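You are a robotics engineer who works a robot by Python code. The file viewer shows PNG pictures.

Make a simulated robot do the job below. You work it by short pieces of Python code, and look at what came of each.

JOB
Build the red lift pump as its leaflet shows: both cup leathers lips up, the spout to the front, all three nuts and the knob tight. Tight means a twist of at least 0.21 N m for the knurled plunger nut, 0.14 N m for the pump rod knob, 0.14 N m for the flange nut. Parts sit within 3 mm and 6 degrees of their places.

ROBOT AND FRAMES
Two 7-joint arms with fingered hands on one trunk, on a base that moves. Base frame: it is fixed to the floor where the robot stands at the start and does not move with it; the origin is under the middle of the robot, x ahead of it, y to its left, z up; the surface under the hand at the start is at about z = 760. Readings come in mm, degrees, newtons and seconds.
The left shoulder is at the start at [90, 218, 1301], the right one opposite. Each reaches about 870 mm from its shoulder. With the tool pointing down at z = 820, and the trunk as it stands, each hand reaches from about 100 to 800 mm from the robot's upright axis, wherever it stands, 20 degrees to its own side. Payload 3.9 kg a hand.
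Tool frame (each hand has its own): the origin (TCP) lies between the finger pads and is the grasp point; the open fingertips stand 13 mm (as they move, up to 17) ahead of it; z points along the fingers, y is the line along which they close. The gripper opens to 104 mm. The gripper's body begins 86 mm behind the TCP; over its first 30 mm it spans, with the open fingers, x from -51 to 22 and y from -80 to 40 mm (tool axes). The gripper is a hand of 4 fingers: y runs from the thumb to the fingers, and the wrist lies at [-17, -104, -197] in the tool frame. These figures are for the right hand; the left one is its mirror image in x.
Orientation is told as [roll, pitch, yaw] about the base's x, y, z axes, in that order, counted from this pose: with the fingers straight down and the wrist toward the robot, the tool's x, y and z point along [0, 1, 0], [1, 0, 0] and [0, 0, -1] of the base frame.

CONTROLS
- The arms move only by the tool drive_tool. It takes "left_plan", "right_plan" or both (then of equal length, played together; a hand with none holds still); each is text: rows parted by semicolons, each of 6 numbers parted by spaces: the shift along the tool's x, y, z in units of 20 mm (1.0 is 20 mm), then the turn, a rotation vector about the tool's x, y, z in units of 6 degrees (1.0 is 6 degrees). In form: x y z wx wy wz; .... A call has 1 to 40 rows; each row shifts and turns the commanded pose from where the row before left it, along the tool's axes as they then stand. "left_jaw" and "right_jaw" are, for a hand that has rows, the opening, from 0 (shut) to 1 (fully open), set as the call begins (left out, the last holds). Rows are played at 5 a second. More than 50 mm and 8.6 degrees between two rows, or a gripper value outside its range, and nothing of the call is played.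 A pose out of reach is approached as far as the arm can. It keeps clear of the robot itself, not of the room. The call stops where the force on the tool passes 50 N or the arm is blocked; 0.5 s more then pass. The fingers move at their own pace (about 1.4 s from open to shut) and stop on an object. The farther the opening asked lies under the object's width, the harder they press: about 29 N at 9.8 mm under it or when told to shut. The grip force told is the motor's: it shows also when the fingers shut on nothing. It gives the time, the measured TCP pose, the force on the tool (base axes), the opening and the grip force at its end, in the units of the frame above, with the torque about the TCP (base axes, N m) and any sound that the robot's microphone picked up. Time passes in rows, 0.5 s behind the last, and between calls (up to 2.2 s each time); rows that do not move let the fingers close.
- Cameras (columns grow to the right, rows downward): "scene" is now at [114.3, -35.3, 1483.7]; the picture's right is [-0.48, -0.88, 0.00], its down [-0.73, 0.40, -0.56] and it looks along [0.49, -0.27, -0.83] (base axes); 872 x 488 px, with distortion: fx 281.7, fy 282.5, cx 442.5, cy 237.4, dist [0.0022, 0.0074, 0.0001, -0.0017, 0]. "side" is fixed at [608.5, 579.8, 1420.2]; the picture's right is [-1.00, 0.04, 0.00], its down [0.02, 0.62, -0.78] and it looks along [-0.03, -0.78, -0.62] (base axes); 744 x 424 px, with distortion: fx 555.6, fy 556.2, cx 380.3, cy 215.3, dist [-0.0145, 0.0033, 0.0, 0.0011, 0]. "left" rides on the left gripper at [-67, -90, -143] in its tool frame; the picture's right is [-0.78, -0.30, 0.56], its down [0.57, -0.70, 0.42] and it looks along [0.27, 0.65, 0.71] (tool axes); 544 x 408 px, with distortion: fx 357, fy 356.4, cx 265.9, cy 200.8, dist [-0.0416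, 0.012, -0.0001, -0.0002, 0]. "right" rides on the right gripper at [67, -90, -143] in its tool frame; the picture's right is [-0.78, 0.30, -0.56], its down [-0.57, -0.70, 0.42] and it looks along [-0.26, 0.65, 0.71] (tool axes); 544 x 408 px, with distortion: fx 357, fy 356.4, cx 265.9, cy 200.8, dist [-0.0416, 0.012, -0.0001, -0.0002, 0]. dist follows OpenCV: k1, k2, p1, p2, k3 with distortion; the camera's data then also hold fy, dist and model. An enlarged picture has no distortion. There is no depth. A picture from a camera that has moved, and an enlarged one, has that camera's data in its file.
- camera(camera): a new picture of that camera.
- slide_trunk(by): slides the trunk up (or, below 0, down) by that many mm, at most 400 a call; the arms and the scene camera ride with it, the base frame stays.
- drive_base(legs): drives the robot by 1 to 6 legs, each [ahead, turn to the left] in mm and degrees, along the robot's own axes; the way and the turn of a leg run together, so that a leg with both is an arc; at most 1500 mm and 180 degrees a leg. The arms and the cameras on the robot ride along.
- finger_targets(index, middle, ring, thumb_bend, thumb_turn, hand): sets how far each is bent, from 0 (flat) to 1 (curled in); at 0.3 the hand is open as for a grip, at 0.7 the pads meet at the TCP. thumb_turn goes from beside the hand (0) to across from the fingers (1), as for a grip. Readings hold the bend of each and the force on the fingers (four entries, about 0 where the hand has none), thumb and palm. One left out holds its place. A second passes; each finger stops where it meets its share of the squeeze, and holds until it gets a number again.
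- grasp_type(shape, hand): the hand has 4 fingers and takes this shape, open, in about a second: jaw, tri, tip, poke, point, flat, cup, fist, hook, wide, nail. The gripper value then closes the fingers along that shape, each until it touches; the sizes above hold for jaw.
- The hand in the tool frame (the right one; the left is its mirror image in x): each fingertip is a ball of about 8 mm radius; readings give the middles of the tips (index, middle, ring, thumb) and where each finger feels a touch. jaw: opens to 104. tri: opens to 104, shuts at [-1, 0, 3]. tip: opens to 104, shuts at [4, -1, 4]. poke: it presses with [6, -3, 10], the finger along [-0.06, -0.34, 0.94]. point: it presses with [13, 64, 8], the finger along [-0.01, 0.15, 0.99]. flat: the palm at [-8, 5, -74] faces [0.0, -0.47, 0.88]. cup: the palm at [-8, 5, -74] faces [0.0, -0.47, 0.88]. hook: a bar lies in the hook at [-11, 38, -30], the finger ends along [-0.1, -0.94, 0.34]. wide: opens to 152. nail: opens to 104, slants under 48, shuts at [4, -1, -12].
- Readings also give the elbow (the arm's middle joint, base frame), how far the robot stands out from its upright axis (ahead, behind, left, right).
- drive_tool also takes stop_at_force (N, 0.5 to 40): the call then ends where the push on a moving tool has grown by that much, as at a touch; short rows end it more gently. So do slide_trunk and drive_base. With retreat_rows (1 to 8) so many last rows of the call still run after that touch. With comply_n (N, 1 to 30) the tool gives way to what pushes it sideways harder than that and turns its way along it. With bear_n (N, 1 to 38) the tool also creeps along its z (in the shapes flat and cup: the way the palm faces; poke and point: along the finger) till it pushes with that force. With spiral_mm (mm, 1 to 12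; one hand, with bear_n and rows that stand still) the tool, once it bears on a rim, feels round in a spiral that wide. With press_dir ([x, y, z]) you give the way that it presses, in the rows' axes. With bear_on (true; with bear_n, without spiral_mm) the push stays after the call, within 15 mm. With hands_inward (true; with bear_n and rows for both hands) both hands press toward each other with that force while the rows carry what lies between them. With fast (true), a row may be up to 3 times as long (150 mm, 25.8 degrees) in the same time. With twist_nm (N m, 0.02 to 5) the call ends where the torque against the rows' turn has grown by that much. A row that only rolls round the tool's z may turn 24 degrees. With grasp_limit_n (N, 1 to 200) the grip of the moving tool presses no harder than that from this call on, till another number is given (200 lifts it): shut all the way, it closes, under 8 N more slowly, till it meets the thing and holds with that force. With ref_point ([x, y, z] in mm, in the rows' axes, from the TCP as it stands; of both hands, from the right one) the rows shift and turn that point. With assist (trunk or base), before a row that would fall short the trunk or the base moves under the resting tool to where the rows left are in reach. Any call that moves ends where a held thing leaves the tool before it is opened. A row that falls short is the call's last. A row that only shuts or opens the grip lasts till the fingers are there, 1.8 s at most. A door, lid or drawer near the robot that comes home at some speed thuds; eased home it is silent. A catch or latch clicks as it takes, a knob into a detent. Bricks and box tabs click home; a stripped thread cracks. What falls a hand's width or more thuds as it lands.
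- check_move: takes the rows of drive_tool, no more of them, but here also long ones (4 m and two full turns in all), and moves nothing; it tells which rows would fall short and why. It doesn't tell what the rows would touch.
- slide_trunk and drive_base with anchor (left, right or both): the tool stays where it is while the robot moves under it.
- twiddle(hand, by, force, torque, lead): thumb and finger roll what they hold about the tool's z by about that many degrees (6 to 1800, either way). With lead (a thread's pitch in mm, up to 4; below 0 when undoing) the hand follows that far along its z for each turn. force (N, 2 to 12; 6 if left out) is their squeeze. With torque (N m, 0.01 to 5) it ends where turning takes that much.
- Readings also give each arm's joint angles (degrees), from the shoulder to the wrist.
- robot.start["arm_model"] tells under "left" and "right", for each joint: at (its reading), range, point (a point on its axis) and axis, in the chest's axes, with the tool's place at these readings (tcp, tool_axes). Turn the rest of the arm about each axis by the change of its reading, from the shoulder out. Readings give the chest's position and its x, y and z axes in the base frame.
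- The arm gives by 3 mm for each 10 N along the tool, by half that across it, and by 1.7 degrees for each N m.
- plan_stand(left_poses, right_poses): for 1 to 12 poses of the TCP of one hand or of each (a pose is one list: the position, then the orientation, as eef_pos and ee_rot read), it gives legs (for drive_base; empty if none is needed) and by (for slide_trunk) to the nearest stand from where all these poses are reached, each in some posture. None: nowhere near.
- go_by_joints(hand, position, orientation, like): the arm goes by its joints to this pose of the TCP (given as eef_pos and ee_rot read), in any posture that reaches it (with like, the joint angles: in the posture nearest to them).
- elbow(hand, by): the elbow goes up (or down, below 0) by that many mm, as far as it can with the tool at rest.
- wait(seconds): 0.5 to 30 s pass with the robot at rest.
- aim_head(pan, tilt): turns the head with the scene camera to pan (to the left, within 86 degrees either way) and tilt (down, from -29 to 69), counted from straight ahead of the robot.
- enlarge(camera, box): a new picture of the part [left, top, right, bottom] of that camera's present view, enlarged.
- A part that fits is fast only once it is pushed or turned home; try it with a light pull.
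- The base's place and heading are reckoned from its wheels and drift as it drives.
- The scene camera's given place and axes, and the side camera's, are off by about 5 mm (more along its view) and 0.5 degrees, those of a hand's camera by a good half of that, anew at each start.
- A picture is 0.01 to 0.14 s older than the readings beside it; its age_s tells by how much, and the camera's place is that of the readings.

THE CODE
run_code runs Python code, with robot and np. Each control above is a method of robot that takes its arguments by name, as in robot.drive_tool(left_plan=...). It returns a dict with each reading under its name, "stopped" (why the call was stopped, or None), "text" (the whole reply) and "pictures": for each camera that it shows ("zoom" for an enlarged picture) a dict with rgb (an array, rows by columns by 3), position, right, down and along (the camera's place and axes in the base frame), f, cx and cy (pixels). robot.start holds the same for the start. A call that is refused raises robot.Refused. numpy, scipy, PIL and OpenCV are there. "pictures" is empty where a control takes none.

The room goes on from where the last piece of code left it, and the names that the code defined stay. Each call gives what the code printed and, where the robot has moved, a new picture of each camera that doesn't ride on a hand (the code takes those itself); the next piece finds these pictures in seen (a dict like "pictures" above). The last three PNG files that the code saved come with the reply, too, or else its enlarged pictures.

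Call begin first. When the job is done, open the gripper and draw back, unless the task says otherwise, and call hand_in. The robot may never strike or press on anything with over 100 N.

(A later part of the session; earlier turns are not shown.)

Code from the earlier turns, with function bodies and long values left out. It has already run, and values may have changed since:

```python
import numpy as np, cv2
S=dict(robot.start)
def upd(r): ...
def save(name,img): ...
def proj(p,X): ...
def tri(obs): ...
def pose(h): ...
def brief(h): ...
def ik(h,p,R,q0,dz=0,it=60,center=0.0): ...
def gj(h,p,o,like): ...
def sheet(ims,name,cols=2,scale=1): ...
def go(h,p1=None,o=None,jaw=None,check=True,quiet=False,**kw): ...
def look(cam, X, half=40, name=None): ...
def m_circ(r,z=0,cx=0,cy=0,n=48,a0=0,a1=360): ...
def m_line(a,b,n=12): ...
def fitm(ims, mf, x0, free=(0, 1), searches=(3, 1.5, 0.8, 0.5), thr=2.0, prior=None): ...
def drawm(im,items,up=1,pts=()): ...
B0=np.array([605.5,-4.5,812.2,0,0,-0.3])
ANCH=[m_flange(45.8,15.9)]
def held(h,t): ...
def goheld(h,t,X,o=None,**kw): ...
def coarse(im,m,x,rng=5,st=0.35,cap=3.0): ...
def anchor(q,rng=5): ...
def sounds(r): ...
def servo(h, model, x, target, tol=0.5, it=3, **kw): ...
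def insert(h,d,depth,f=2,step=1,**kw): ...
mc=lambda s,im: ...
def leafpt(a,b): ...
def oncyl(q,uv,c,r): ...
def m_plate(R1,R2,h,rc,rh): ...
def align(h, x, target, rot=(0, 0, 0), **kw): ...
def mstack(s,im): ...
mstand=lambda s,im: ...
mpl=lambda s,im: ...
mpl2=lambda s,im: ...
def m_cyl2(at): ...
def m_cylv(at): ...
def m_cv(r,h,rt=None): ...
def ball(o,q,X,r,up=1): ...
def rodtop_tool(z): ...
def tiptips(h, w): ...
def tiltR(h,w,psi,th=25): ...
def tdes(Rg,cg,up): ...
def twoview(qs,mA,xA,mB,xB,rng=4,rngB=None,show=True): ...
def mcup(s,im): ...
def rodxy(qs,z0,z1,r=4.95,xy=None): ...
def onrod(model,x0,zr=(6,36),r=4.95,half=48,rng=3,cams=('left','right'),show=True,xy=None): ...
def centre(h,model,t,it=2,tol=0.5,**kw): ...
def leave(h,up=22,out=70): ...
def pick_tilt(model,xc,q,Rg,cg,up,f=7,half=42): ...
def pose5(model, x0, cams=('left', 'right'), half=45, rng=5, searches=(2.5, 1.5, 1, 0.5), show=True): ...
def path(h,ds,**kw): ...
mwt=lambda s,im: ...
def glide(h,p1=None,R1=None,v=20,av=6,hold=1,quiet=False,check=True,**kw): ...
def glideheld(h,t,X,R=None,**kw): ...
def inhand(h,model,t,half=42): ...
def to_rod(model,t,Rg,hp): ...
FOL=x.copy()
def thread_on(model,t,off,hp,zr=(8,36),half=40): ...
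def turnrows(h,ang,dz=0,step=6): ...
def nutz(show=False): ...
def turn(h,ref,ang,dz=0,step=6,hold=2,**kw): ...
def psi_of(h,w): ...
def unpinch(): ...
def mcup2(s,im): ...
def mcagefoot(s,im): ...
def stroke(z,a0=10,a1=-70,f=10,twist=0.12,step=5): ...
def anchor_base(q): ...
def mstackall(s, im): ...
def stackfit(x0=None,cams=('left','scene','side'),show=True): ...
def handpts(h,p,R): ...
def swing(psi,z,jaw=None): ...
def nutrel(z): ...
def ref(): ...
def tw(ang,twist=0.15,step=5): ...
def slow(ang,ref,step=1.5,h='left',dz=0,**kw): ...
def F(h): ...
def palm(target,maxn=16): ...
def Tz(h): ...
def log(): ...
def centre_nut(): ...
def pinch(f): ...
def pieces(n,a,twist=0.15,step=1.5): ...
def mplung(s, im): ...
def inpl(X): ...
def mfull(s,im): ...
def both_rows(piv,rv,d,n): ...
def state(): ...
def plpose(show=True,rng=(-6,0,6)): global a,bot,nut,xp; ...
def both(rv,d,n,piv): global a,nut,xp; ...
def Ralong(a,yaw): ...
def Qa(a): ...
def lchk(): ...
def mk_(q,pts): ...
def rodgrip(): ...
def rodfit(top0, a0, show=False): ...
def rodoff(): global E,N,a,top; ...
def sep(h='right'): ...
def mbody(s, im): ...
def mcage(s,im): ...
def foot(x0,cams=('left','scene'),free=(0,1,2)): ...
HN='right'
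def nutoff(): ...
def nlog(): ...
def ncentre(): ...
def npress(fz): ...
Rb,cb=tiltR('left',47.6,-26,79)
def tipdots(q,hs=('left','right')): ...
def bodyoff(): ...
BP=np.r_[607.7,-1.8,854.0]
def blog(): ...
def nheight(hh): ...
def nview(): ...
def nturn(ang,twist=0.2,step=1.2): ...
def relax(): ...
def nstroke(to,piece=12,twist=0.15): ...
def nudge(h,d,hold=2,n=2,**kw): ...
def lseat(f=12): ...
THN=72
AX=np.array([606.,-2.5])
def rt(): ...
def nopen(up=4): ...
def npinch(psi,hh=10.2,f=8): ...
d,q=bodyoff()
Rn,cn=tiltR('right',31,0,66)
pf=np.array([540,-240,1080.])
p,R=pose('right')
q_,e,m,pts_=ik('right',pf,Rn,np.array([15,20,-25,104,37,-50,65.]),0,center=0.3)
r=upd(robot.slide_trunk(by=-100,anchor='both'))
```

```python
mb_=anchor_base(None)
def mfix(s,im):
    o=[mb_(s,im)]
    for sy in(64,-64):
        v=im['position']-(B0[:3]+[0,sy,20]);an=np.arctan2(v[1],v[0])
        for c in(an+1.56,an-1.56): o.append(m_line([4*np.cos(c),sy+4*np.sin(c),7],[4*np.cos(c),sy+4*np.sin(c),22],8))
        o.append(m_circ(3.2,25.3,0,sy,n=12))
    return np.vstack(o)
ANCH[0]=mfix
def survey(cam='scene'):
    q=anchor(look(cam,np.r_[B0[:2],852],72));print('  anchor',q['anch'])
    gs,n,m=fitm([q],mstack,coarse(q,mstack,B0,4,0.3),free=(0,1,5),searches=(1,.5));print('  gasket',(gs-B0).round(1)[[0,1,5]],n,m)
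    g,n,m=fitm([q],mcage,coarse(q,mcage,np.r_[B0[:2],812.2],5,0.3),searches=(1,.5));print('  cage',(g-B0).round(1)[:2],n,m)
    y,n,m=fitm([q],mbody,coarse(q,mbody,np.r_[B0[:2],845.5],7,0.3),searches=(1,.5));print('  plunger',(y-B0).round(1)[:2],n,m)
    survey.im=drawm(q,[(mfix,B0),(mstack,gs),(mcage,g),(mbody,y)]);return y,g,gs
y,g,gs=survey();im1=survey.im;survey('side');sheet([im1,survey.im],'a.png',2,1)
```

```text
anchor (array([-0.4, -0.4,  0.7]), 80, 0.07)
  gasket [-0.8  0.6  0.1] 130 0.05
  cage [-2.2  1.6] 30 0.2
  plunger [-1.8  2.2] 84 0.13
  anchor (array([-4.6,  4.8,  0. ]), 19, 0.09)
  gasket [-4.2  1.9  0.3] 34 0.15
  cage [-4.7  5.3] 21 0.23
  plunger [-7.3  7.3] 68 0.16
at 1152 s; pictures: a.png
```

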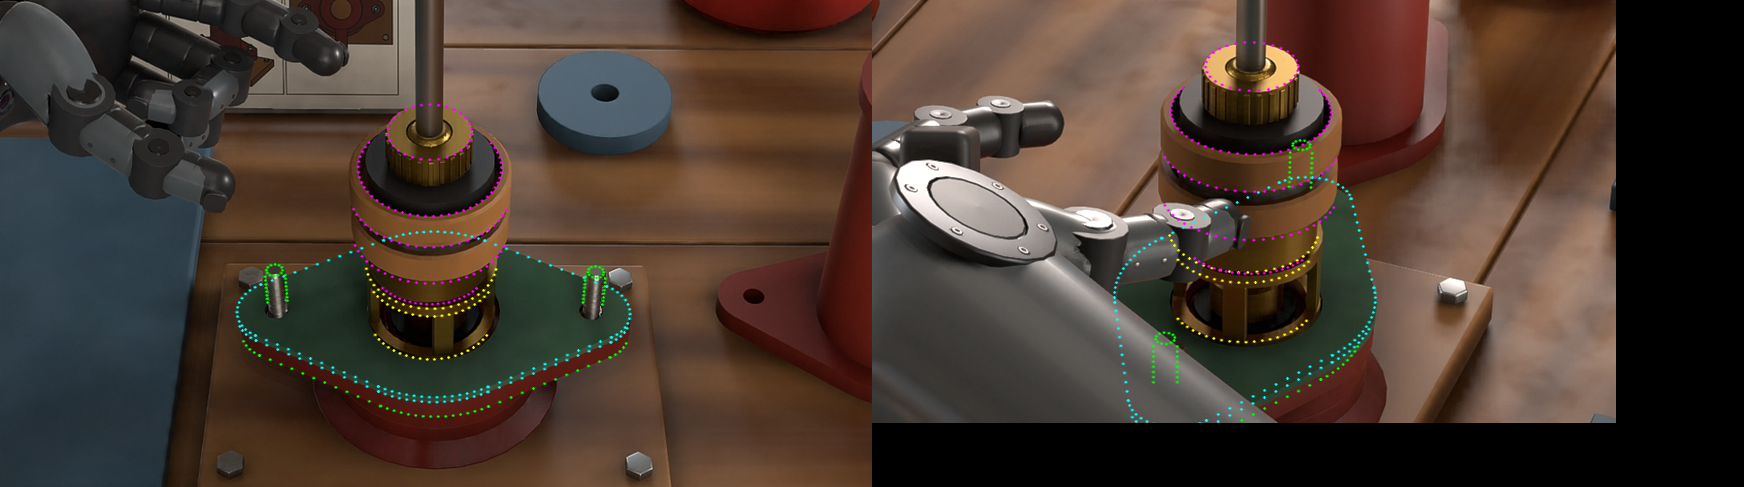

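```python
TB=77;ZB=854.8
Rb,cb=tiltR('left',47.6,-38,TB);BP=np.r_[y[:2]+[1.5,-0.5],ZB]
glideheld('left',cb,BP-Rb[:,2]*55+[0,0,16],Rb,v=8,av=2,quiet=True);print(S['left_joint angles'])
r=goheld('left',cb,BP-Rb[:,2]*25,Rb,stop_at_force=1.5,step=3,quiet=True)
d,q=bodyoff();BP[:2]=q['x'][:2]
r=goheld('left',cb,BP,Rb,stop_at_force=1.5,step=2);print(S['left_joint angles'])
def lgrip(f=12):
    for k in range(3):
        d,q=bodyoff();dz=ZB-held('left',cb)[2]
        if np.linalg.norm(d)<1.1 and abs(dz)<1.0: break
        nudge('left',np.r_[d*0.8,dz*0.7],n=3,hold=1)
    BP[:2]=q['x'][:2]
    go('left',jaw=0.05,check=False,grasp_limit_n=5,hold=2,quiet=True)
    go('left',jaw=0.05,check=False,grasp_limit_n=f,hold=1,quiet=True);blog()
go('left',jaw=0.55,check=False,quiet=True,hold=1);lgrip()
nudge('left',np.r_[B0[:2]-y[:2],0]*1.1,n=5,hold=2);blog()
y,g,gs=survey()
THN=72;Rn,cn=tiltR('right',31,0,THN);AX=y[:2]+[0.5,-1]
glideheld('right',cn,np.r_[AX,925]-Rn[:,2]*70+[0,0,30],Rn,v=14,av=2,quiet=True);print(S['right_joint angles'])
save('a.png',survey.im)
```

```text
[48.7, 21.8, -12.6, 52.6, 102.3, -81.7, 9.4]
  body [604.1  -2.8 845.5] 79 0.15
left p [604.8   0.1 851.2] rpy [-76.5   8.6 -35.2] F [ 0.6 -0.1 -0.7] T [ 0.03  0.01 -0.06] w 72.1 gf 0.0 ff [0.1, 0.1, 0.0, 0.0, 0.1, 0.0] stop: None
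[40.7, 19.0, -15.2, 63.9, 99.6, -76.1, 12.2]
  body [604.5  -2.3 845.5] 67 0.14
  body [604.9  -3.1 845.5] 70 0.15
  body [604.8  -3.6 845.5] 65 0.14
  L F [-0.3 -0.3  0.5] T [0.   0.02 0.01] sep 55.6 z [np.float64(855.3), np.float64(854.4)] c [603.4  -1.7] ff [11.2, 0.1, 0.0, 0.0, 11.4, 0.0] gf 11.7 ['left_touch: [[-8.6, 21.0, 3.9], -, -, [0.4, -25.9, 3.1]]']
  L F [-2.4  1.5  0.1] T [ 0.04  0.02 -0.05] sep 55.6 z [np.float64(854.5), np.float64(853.6)] c [602.4  -3.3] ff [10.8, 0.1, 0.0, 0.0, 12.6, 0.0] gf 11.6 ['left_touch: [[-9.3, 20.5, 4.3], -, -, [-0.4, -26.1, 3.3]]']
  anchor (array([-0.8, -0.4,  1.1]), 72, 0.06)
  gasket [-0.7  0.7  0.1] 128 0.05
  cage [-1.   0.4] 27 0.25
  plunger [-1.4  0.3] 77 0.12
[22.8, 51.1, -22.8, 118.3, 67.1, -40.4, 80.5]
at 1172 s; pictures: scene, side, a.png
```

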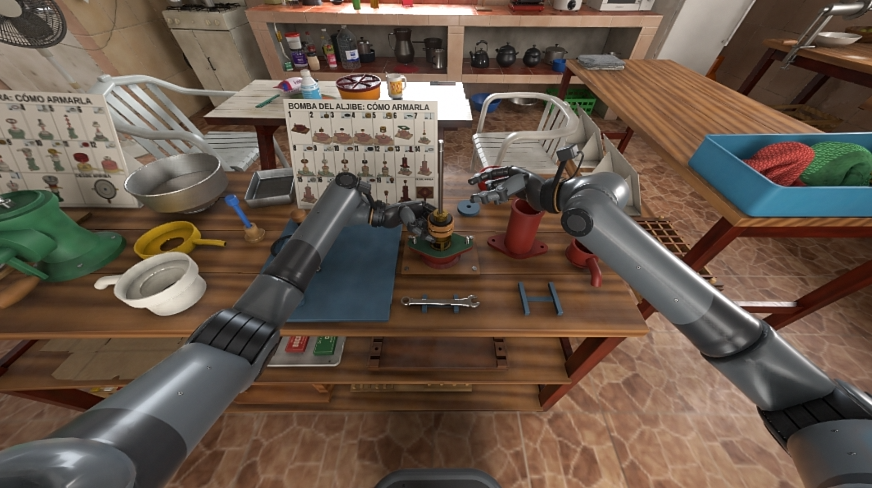

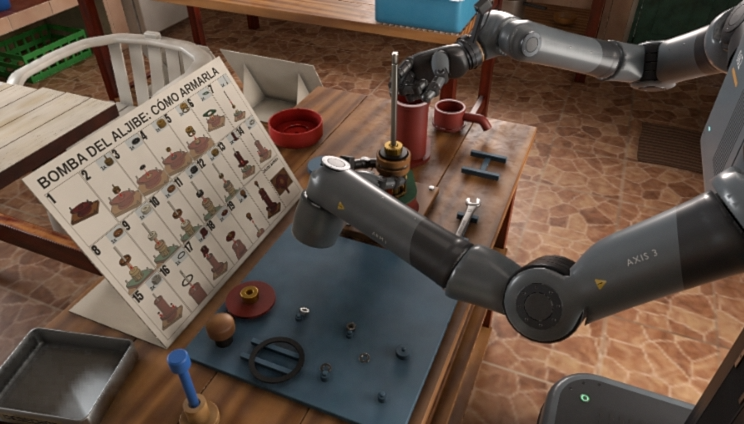

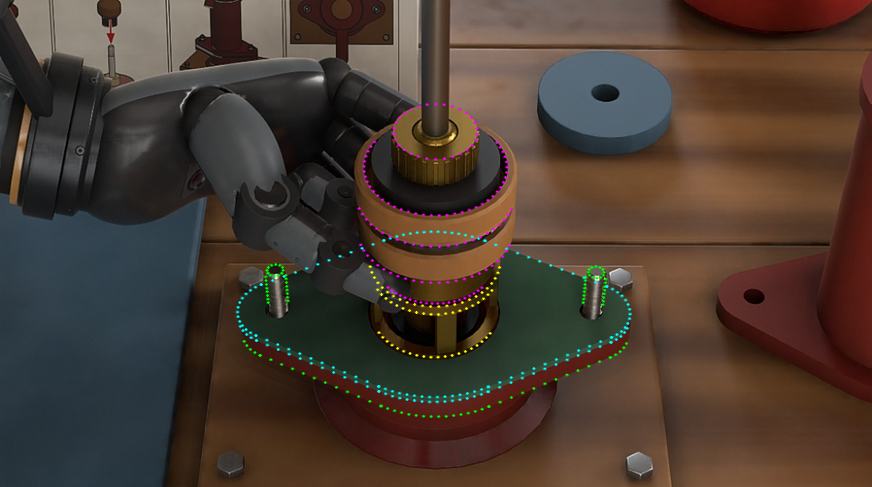

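```python
glideheld('right',cn,np.r_[AX,914]-Rn[:,2]*25,Rn,v=7,quiet=True);print(S['right_joint angles'])
r=goheld('right',cn,np.r_[AX,FOL[2]+12],Rn,stop_at_force=1.5,step=2,quiet=True);print(r['stopped'],S['right_joint angles'])
ncentre();nheight(9.7);ncentre()
go('right',jaw=0.0,check=False,quiet=True,hold=3,grasp_limit_n=7);nlog();print('    ',rt())
upd(robot.wait(seconds=2));nlog();print('    ',rt());blog()
sheet(nview(),'a.png',3,1)
```

```text
[21.7, 42.8, -30.0, 114.3, 55.1, -36.8, 82.3]
None [22.7, 39.5, -32.7, 112.7, 49.9, -36.2, 84.6]
  centred [0.1 0.3] 64
  centred [-0.3  0.1] 70
  psi -0 F [ 1.1 -0.2  0.1] Tz 0.02 sep 34.9 h [np.float64(10.1), np.float64(9.4)] ff [5.2 0.1 3.3] gf 6.9 
     ['right_touch: [[8.3, 14.6, 4.4], -, -, [0.9, -14.7, 2.3]]']
  psi -0 F [ 1.9 -5.8  4.3] Tz -0.15 sep 25.2 h [np.float64(14.3), np.float64(12.2)] ff [0.1 0.  0. ] gf 0.1 
     []
  L F [-1.5  9.4  0.1] T [-0.28 -0.17  0.02] sep 55.7 z [np.float64(855.1), np.float64(852.5)] c [603.5   1.6] ff [10.5, 0.0, 0.1, 0.0, 9.7, 0.0] gf 11.8 ['left_touch: [[-8.0, 19.3, 4.0], -, -, [1.5, -28.4, 3.7]]']
at 1184 s; pictures: scene, side, a.png
```

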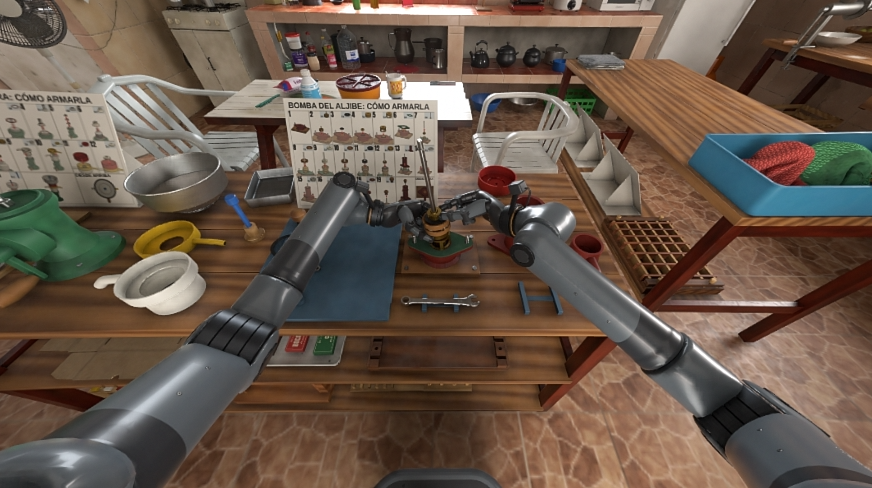

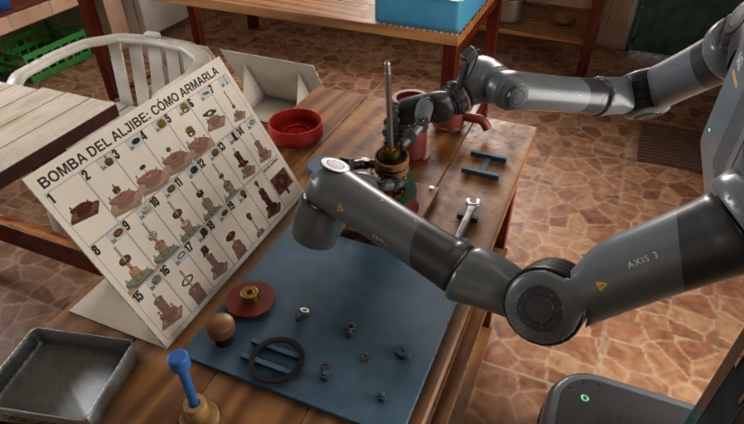

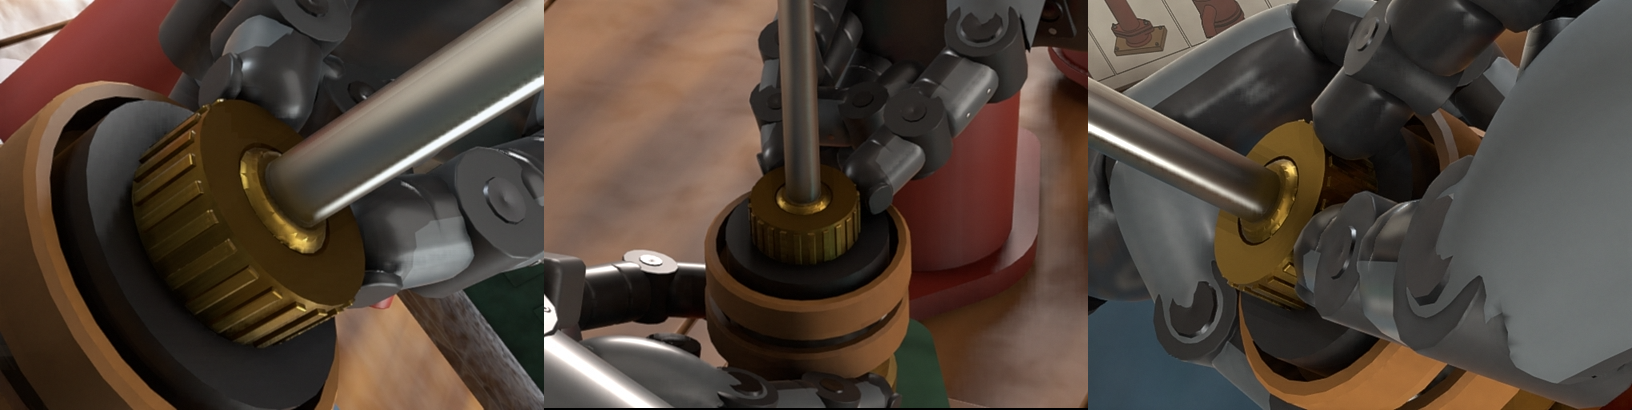

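```python
def nrecover():
    p,R=pose('right');n_=R[:,2].copy();n_[2]=0;n_/=np.linalg.norm(n_)
    nudge('right',-n_*5+[0,0,4],n=6,hold=0,right_jaw=0.26)
    nopen(3);nlog();blog()
nrecover()
d,q=bodyoff();print(d);y,g,gs=survey();AX=y[:2]+[0.5,-1]
def ndir():
    R=pose(HN)[1];n_=R[:,2].copy();i_,t_=tiptips(HN,31);e=R@(i_-t_);n_=np.cross([0,0,1],e);return n_/np.linalg.norm(n_)
def ncentre(deep=0):
    for k in range(3):
        d,n,q=nutoff();d=d+ndir()[:2]*deep
        if np.linalg.norm(d)<0.8: break
        nudge(HN,np.r_[d*0.8,0],hold=1,n=2)
    print('  centred',d.round(1),n)
goheld('right',cn,np.r_[AX,FOL[2]+12],Rn,stop_at_force=1.5,step=2,quiet=True)
ncentre(2.5);nheight(9.7);ncentre(2.5);nlog();print(ndir())
save('a.png',survey.im)
```

```text
psi -0 F [0.7 0.5 0.8] Tz -0.02 sep 59.6 h [np.float64(15.3), np.float64(18.0)] ff [0.1 0.  0. ] gf 0.2 
  L F [-0.5  0.2 -0.1] T [0.03 0.01 0.  ] sep 56.2 z [np.float64(854.2), np.float64(854.1)] c [604.8  -4. ] ff [11.6, 0.0, 0.1, 0.0, 11.9, 0.0] gf 11.6 ['left_touch: [[-8.9, 21.0, 4.6], -, -, [-1.4, -27.0, 3.1]]']
  body [606.4  -2.2 845.5] 49 0.21
[-0.49  3.9 ]
  anchor (array([-0.1, -0.4,  0.3]), 73, 0.11)
  gasket [-0.8  0.7  0.1] 123 0.07
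  cage [-2.1  0.3] 16 0.34
  plunger [1.6 4.1] 45 0.21
  centred [-0.3  0.2] 50
  centred [ 0.4 -0.5] 61
  psi -0 F [ 0.6 -0.4  0.9] Tz 0.00 sep 59.6 h [np.float64(8.3), np.float64(11.6)] ff [0. 0. 0.] gf 0.1 
[ 0.  1. -0.]
at 1192 s; pictures: scene, side, a.png
```

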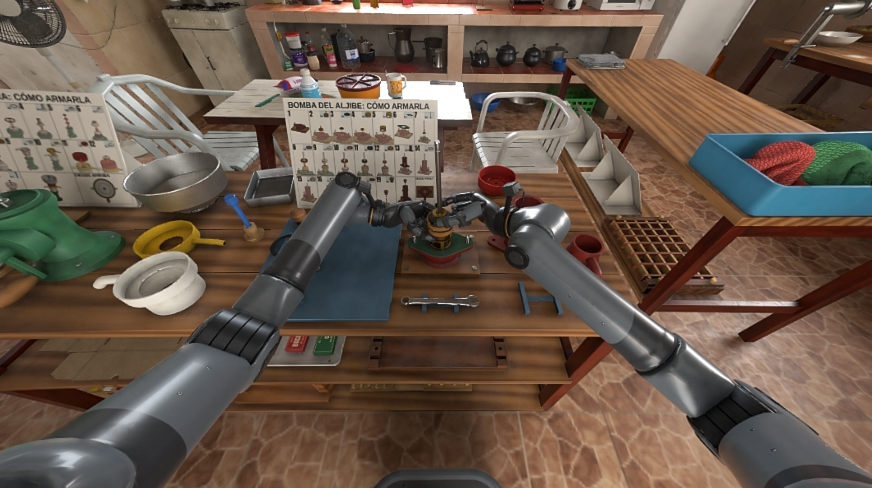

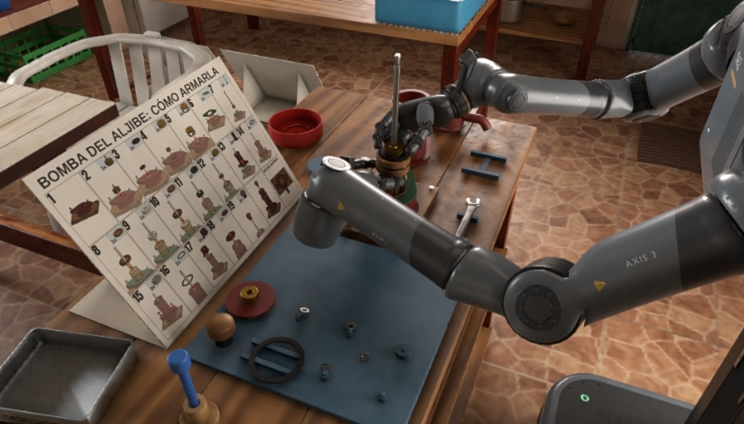

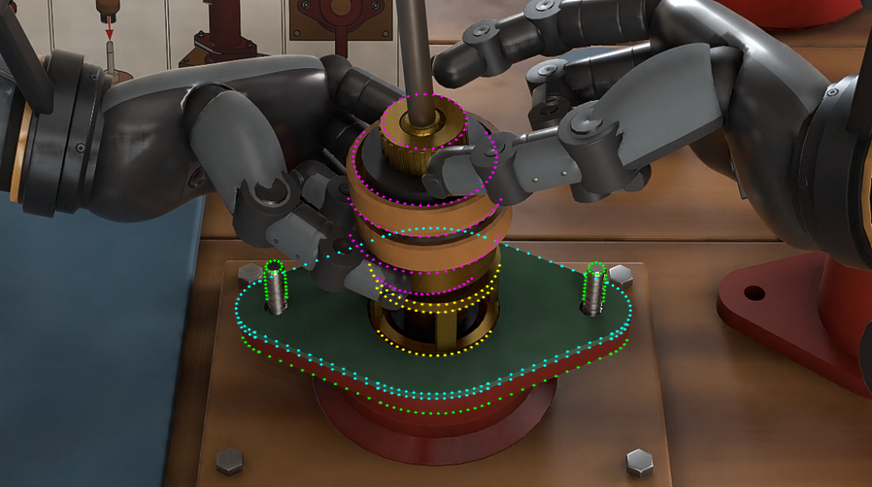

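```python
import inspect
ims=[look('scene',np.r_[B0[:2],900],170)['rgb'],look('side',np.r_[B0[:2],900],150)['rgb'],look('left',np.r_[AX,890],70)['rgb'],look('right',np.r_[AX,890],70)['rgb']]
sheet(ims,'a.png',2,1)
print(S['text'])
```

```text
clock: 1192.2
left_eef_pos: [556.2, -250.3, 849.8]
left_ee_rot: [-76.5, 8.6, -59.3]
left_contact_force: [0.4, 1.2, -0.9]
left_torque: [0.08, -0.01, -0.02]
left_gripper_width: 38.9
left_finger_force: 12.3
left_shape: tip
left_bend: [0.57, 1.0, 1.0, 0.55, 1.0]
left_finger forces: [11.4, 0.0, 0.0, 0.0, 11.5, 0.0]
left_fingertips: [[-9.1, 23.8, 3.8], [11.0, -2.3, -56.9], [29.3, -5.2, -63.0], [0.7, -30.2, 3.0]]
left_touch: [[-8.6, 20.9, 3.7], -, -, [-0.3, -26.1, 3.1]]
left_joint angles: [41.4, 18.7, -15.3, 63.1, 99.5, -76.1, 12.2]
left_elbow: [380.5, 136.3, 930.5]
right_eef_pos: [549.1, -248.9, 906.2]
right_ee_rot: [71.0, 11.1, -28.9]
right_contact_force: [0.4, -0.6, 0.9]
right_torque: [0.0, 0.01, 0.0]
right_gripper_width: 42.3
right_finger_force: 0.1
right_shape: tip
right_bend: [0.53, 0.93, 0.95, 0.54, 1.0]
right_finger forces: [0.0, 0.0, 0.0, 0.0, 0.0, 0.0]
right_fingertips: [[9.3, 28.9, 4.8], [-11.0, -3.8, -46.2], [-29.9, -6.6, -53.6], [-0.2, -29.9, 2.4]]
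right_joint angles: [22.6, 38.5, -33.0, 112.7, 48.7, -36.8, 85.2]
right_elbow: [34.8, -434.7, 906.4]
right joints allow a turn about the tool's z of: [130.0, -30.0]
trunk travel left (down, up): [-566.0, 374.0]
robot x, y, heading: [0.1, 2.2, -24.0]
stands out: [696.0, 242.0, 352.0, 458.0]
chest position: [0.8, -0.4, 1113.7]
chest axes: [[0.914, -0.4058, -0.0007], [0.4058, 0.914, 0.0], [0.0006, -0.0003, 1.0]]
head pan, tilt: [-0.1, 46.1]
stops so far: 3, the hardest at 91 N
at 1192 s; pictures: a.png
```

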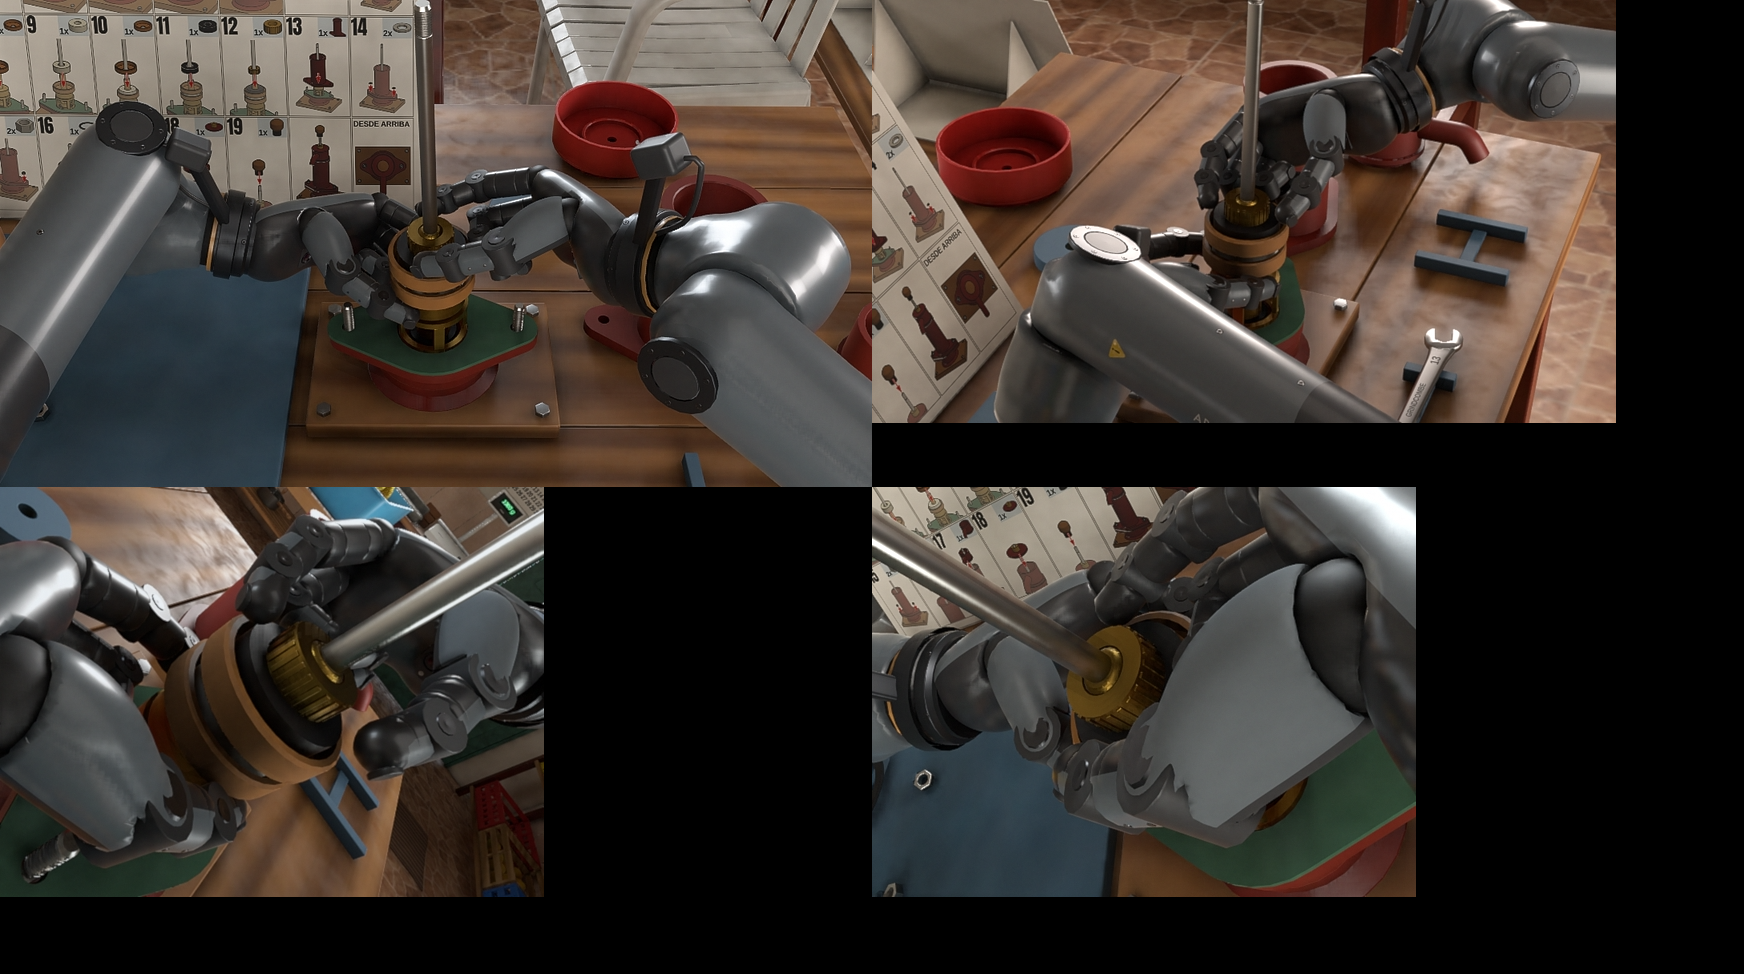

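```python
print(ndir(), held('right',cn), AX, FOL)
print(nudge('right',-ndir()*6+[0,0,4],n=4,hold=1))
go('left',jaw=0.52,check=False,quiet=True,hold=2);blog()
y,g,gs=survey();print(y,g)
sheet([survey.im,look('side',np.r_[B0[:2],900],100)['rgb'],look('left',np.r_[AX,870],50)['rgb'],look('right',np.r_[AX,890],50)['rgb']],'a.png',2,1)
```

```text
[ 0.  1. -0.] [603.27   0.79 909.28] [607.58  -1.42] [605.68  -4.48 899.44  -0.16   0.26   0.  ]
[ 0.4  -0.15  0.1 ]
  L F [-0.5 -0.3 -0.1] T [ 0.01 -0.02  0.04] sep 70.5 z [np.float64(855.1), np.float64(856.1)] c [606.1  -5.8] ff [0.0, 0.0, 0.0, 0.1, 0.0, 0.1] gf 0.0 []
  anchor (array([-0.4, -0.3,  0.6]), 78, 0.1)
  gasket [-0.7  0.7  0.1] 124 0.07
  cage [-2.7  0.8] 26 0.19
  plunger [-0.5 -0.1] 64 0.17
[604.98  -4.65 845.5    0.     0.     0.  ] [602.81  -3.7  812.2    0.     0.     0.  ]
at 1195 s; pictures: scene, side, a.png
```

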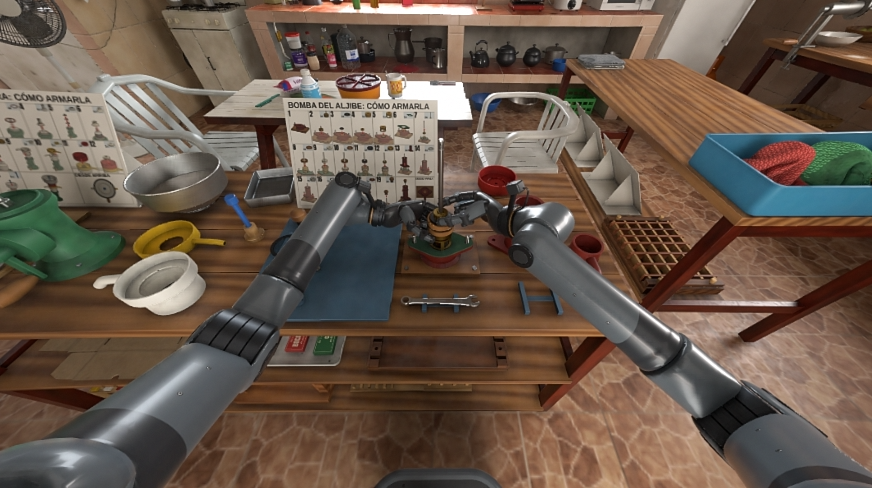

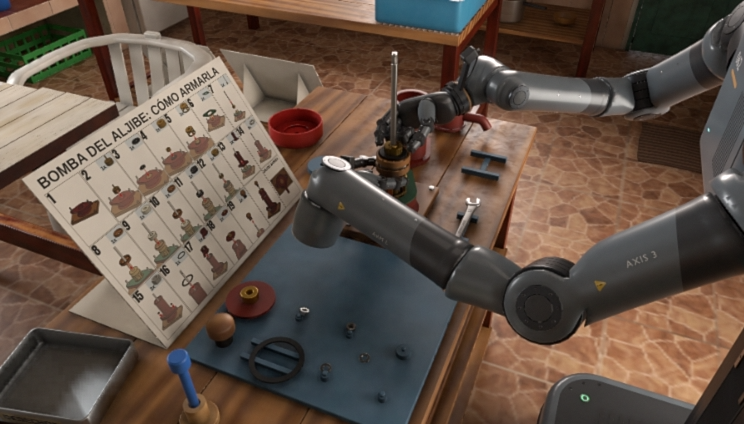

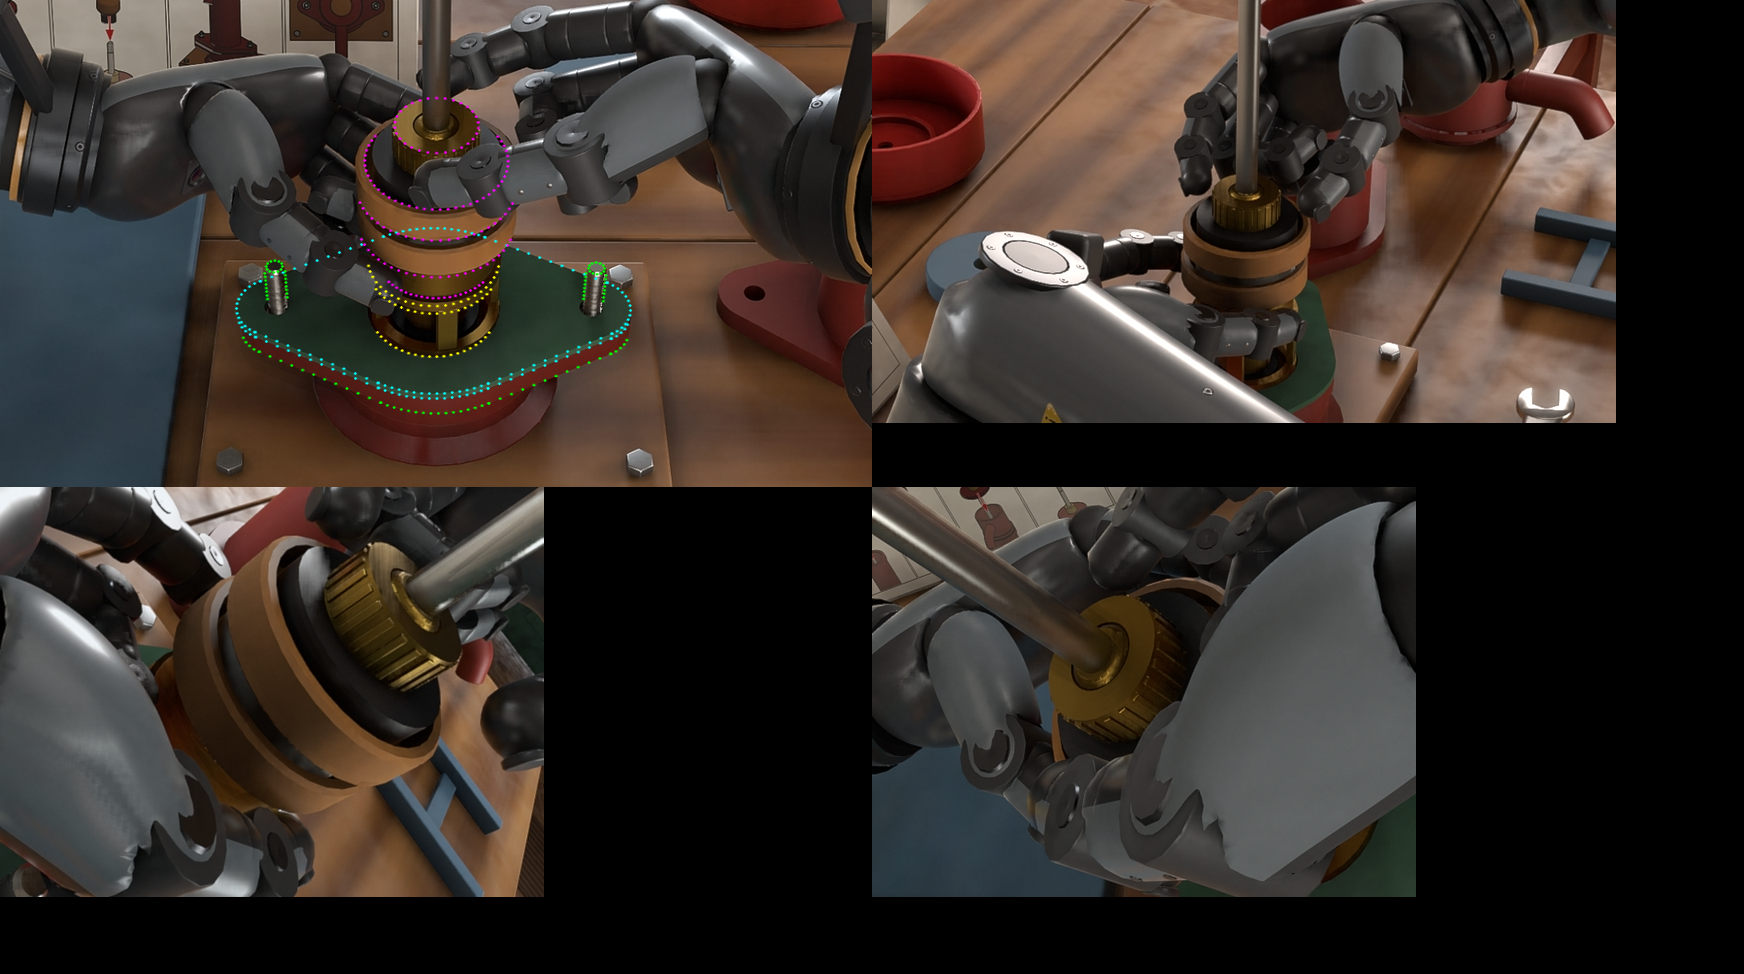

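```python
AX=np.array([605.2,-4.6])
p,R=pose('right');T_=[p+R@np.array(t) for t in S['right_fingertips']]
print(np.round(T_,1))
ims=[tipdots(look('side',np.r_[AX,915],45),('right',)),tipdots(look('scene',np.r_[AX,915],45),('right',)),tipdots(look('left',T_[3],25),('right',)),tipdots(look('right',T_[0],25),('right',))]
sheet(ims,'a.png',2,1)
```

```text
[[633.3  -5.  910. ]
 [596.1 -56.9 913.6]
 [589.3 -69.4 898.9]
 [573.8  -5.3 913.2]]
at 1195 s; pictures: a.png
```

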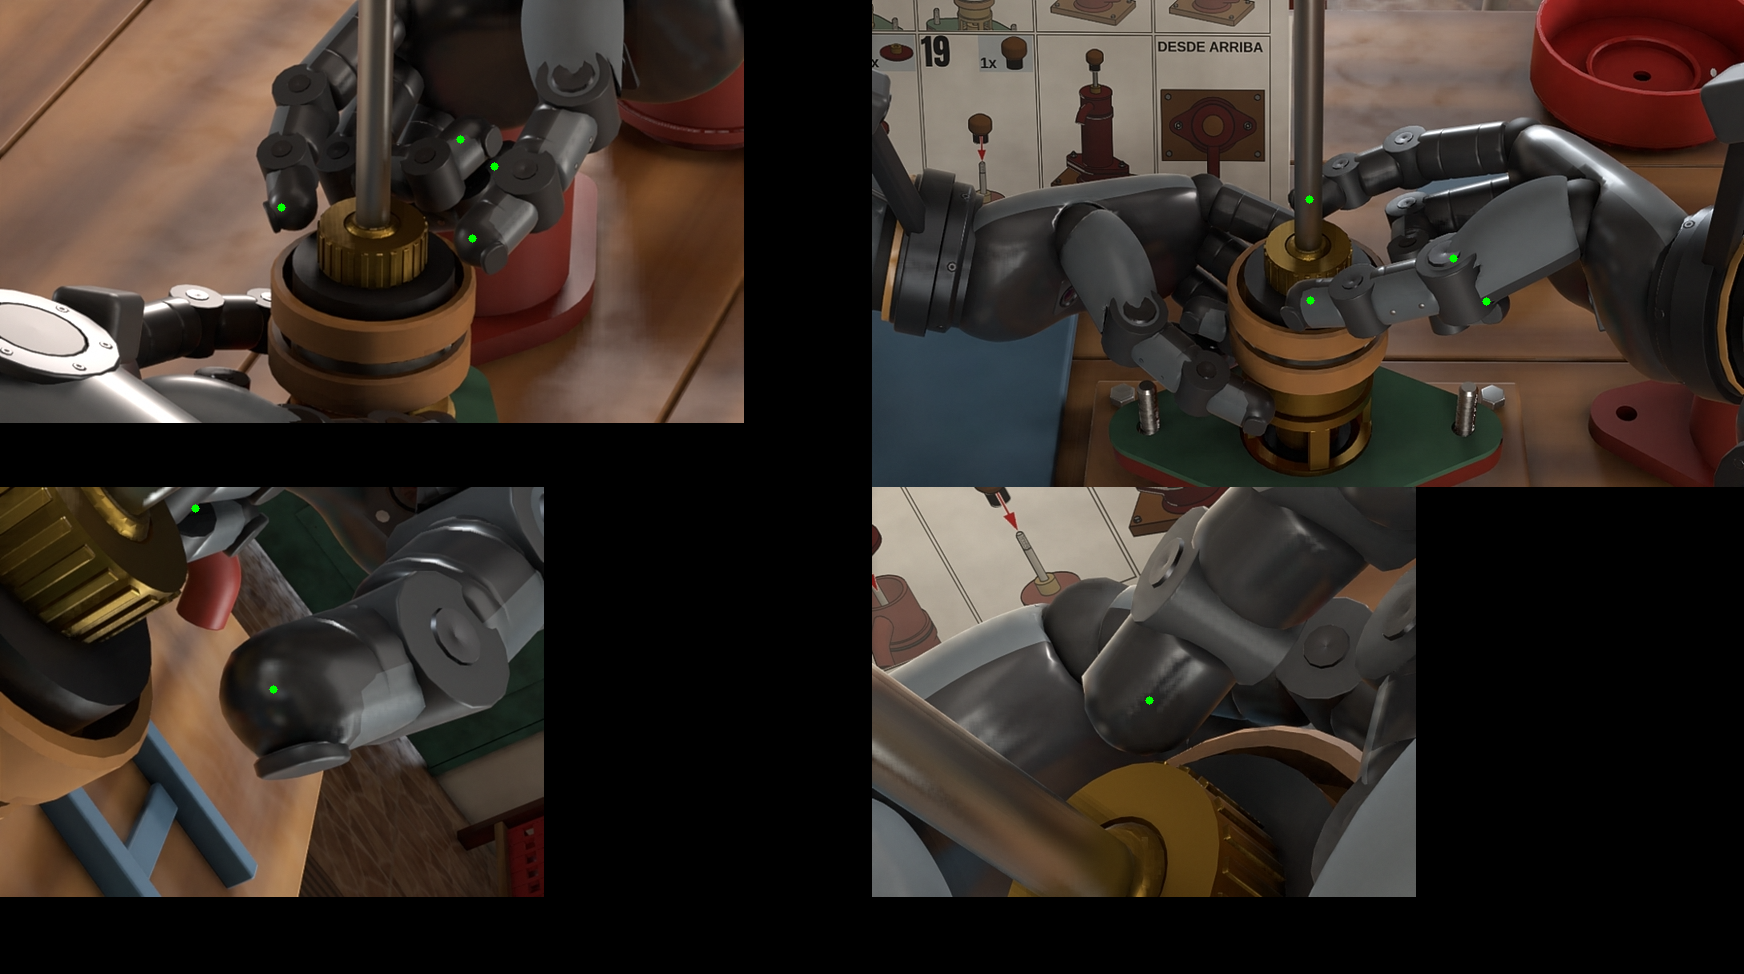

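```python
for h in('left','right'): print(h,S[h+'_bend'],S[h+'_fingertips'],S[h+'_gripper_width'])
print(pose('right'),Rn,cn)
ims=[look('side',np.r_[605,-35,905],30)['rgb'],look('scene',np.r_[605,-35,905],30)['rgb'],look('right',np.r_[605,-35,905],40)['rgb'],look('left',np.r_[605,-25,890],40)['rgb']]
sheet(ims,'a.png',2,1)
```

```text
left [0.49, 0.93, 0.95, 0.49, 1.0] [[-10.1, 34.1, 4.0], [11.4, -3.6, -46.1], [30.1, -6.7, -53.5], [-0.1, -35.7, 2.6]] 55.6
right [0.53, 0.93, 0.95, 0.54, 1.0] [[9.3, 28.9, 4.8], [-11.0, -3.8, -46.2], [-29.9, -6.6, -53.6], [-0.2, -29.9, 2.4]] 42.3
(array([603. , -10. , 908.4]), array([[ 0.21,  0.98,  0.02],
       [ 0.31, -0.08,  0.95],
       [ 0.93, -0.19, -0.32]])) [[ 0.21  0.98  0.02]
 [ 0.31 -0.08  0.95]
 [ 0.93 -0.19 -0.32]] [ 4.44 -0.6   3.6 ]
at 1195 s; pictures: a.png
```

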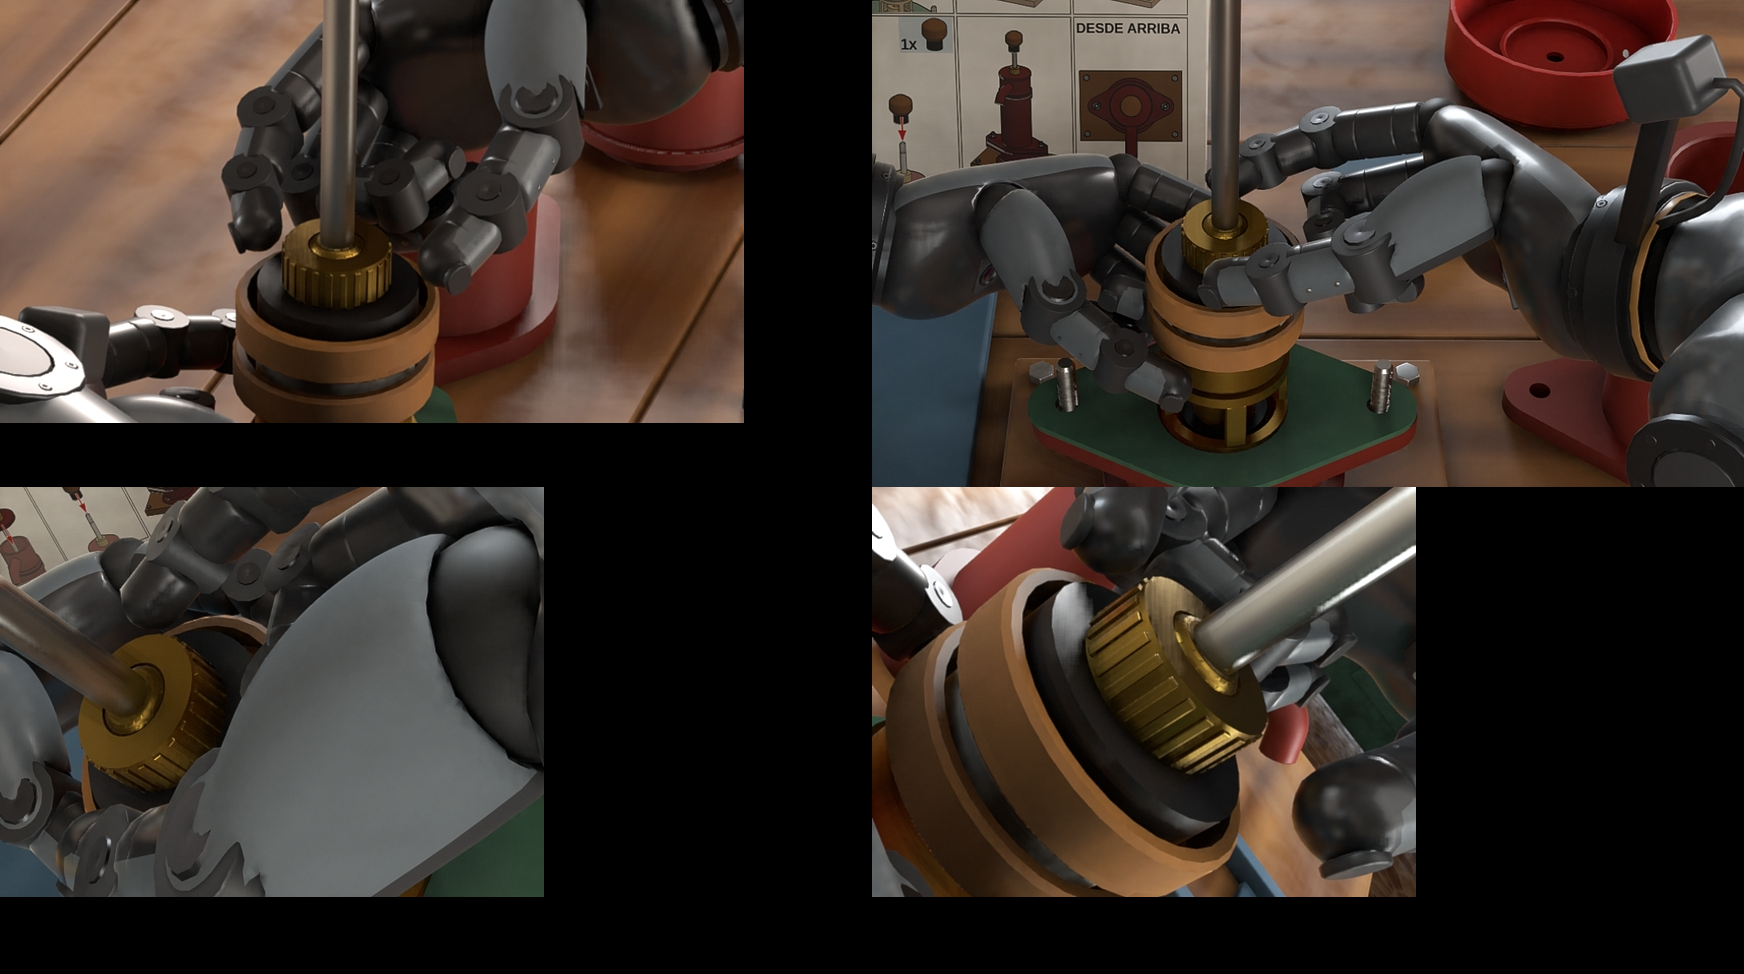

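```python
def rodtop(top0=None):
    top0=np.r_[AX,1081.] if top0 is None else top0
    obs=[];ims=[]
    for cam in('scene','side'):
        q=look(cam,np.r_[AX,1070.],45)
        def mp(s,im):
            out=[m_circ(4.0,0,n=24)];v=(im['position']-top0);an=np.arctan2(v[1],v[0])
            out.append(m_circ(5,-17.5,n=10,a0=np.degrees(an)-60,a1=np.degrees(an)+60))
            for c in(an+1.53,an-1.53): out.append(m_line([5*np.cos(c),5*np.sin(c),-3],[5*np.cos(c),5*np.sin(c),-28],12))
            return np.vstack(out)
        y=coarse(q,mp,np.r_[top0,0,0,0],14,0.4);y,n,m=fitm([q],mp,y,free=(0,1),searches=(1,.5));obs.append((q,proj(q,y[:3])));ims.append(drawm(q,[(mp,y)]))
    t,e=tri(obs);rodtop.ims=ims;return t,e
t0_,e=rodtop();print(t0_.round(1),e);TOP0=t0_.copy()
im0=rodtop.ims
print(psi_of('left',47.6))
lseat(12)
t,e=rodtop();print((t-TOP0).round(1),e)
sheet(im0+rodtop.ims,'a.png',2,0.8)
```

```text
[ 604.6   -4.  1079.9] [0.43, 0.43]
-38.1393400956162
  body [605.6  -5.7 845.5] 68 0.14
  L F [-1.8 -0.2  0.5] T [ 0.06  0.05 -0.02] sep 58.1 z [np.float64(855.5), np.float64(854.7)] c [603.5  -4.4] ff [11.5, 0.1, 0.0, 0.1, 12.5, 0.0] gf 11.8 ['left_touch: [[-7.6, 21.1, 4.5], -, -, [0.5, -26.7, 3.5]]']
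[-1.1  1.  -0. ] [0.31, 0.31]
at 1198 s; pictures: scene, side, a.png
```

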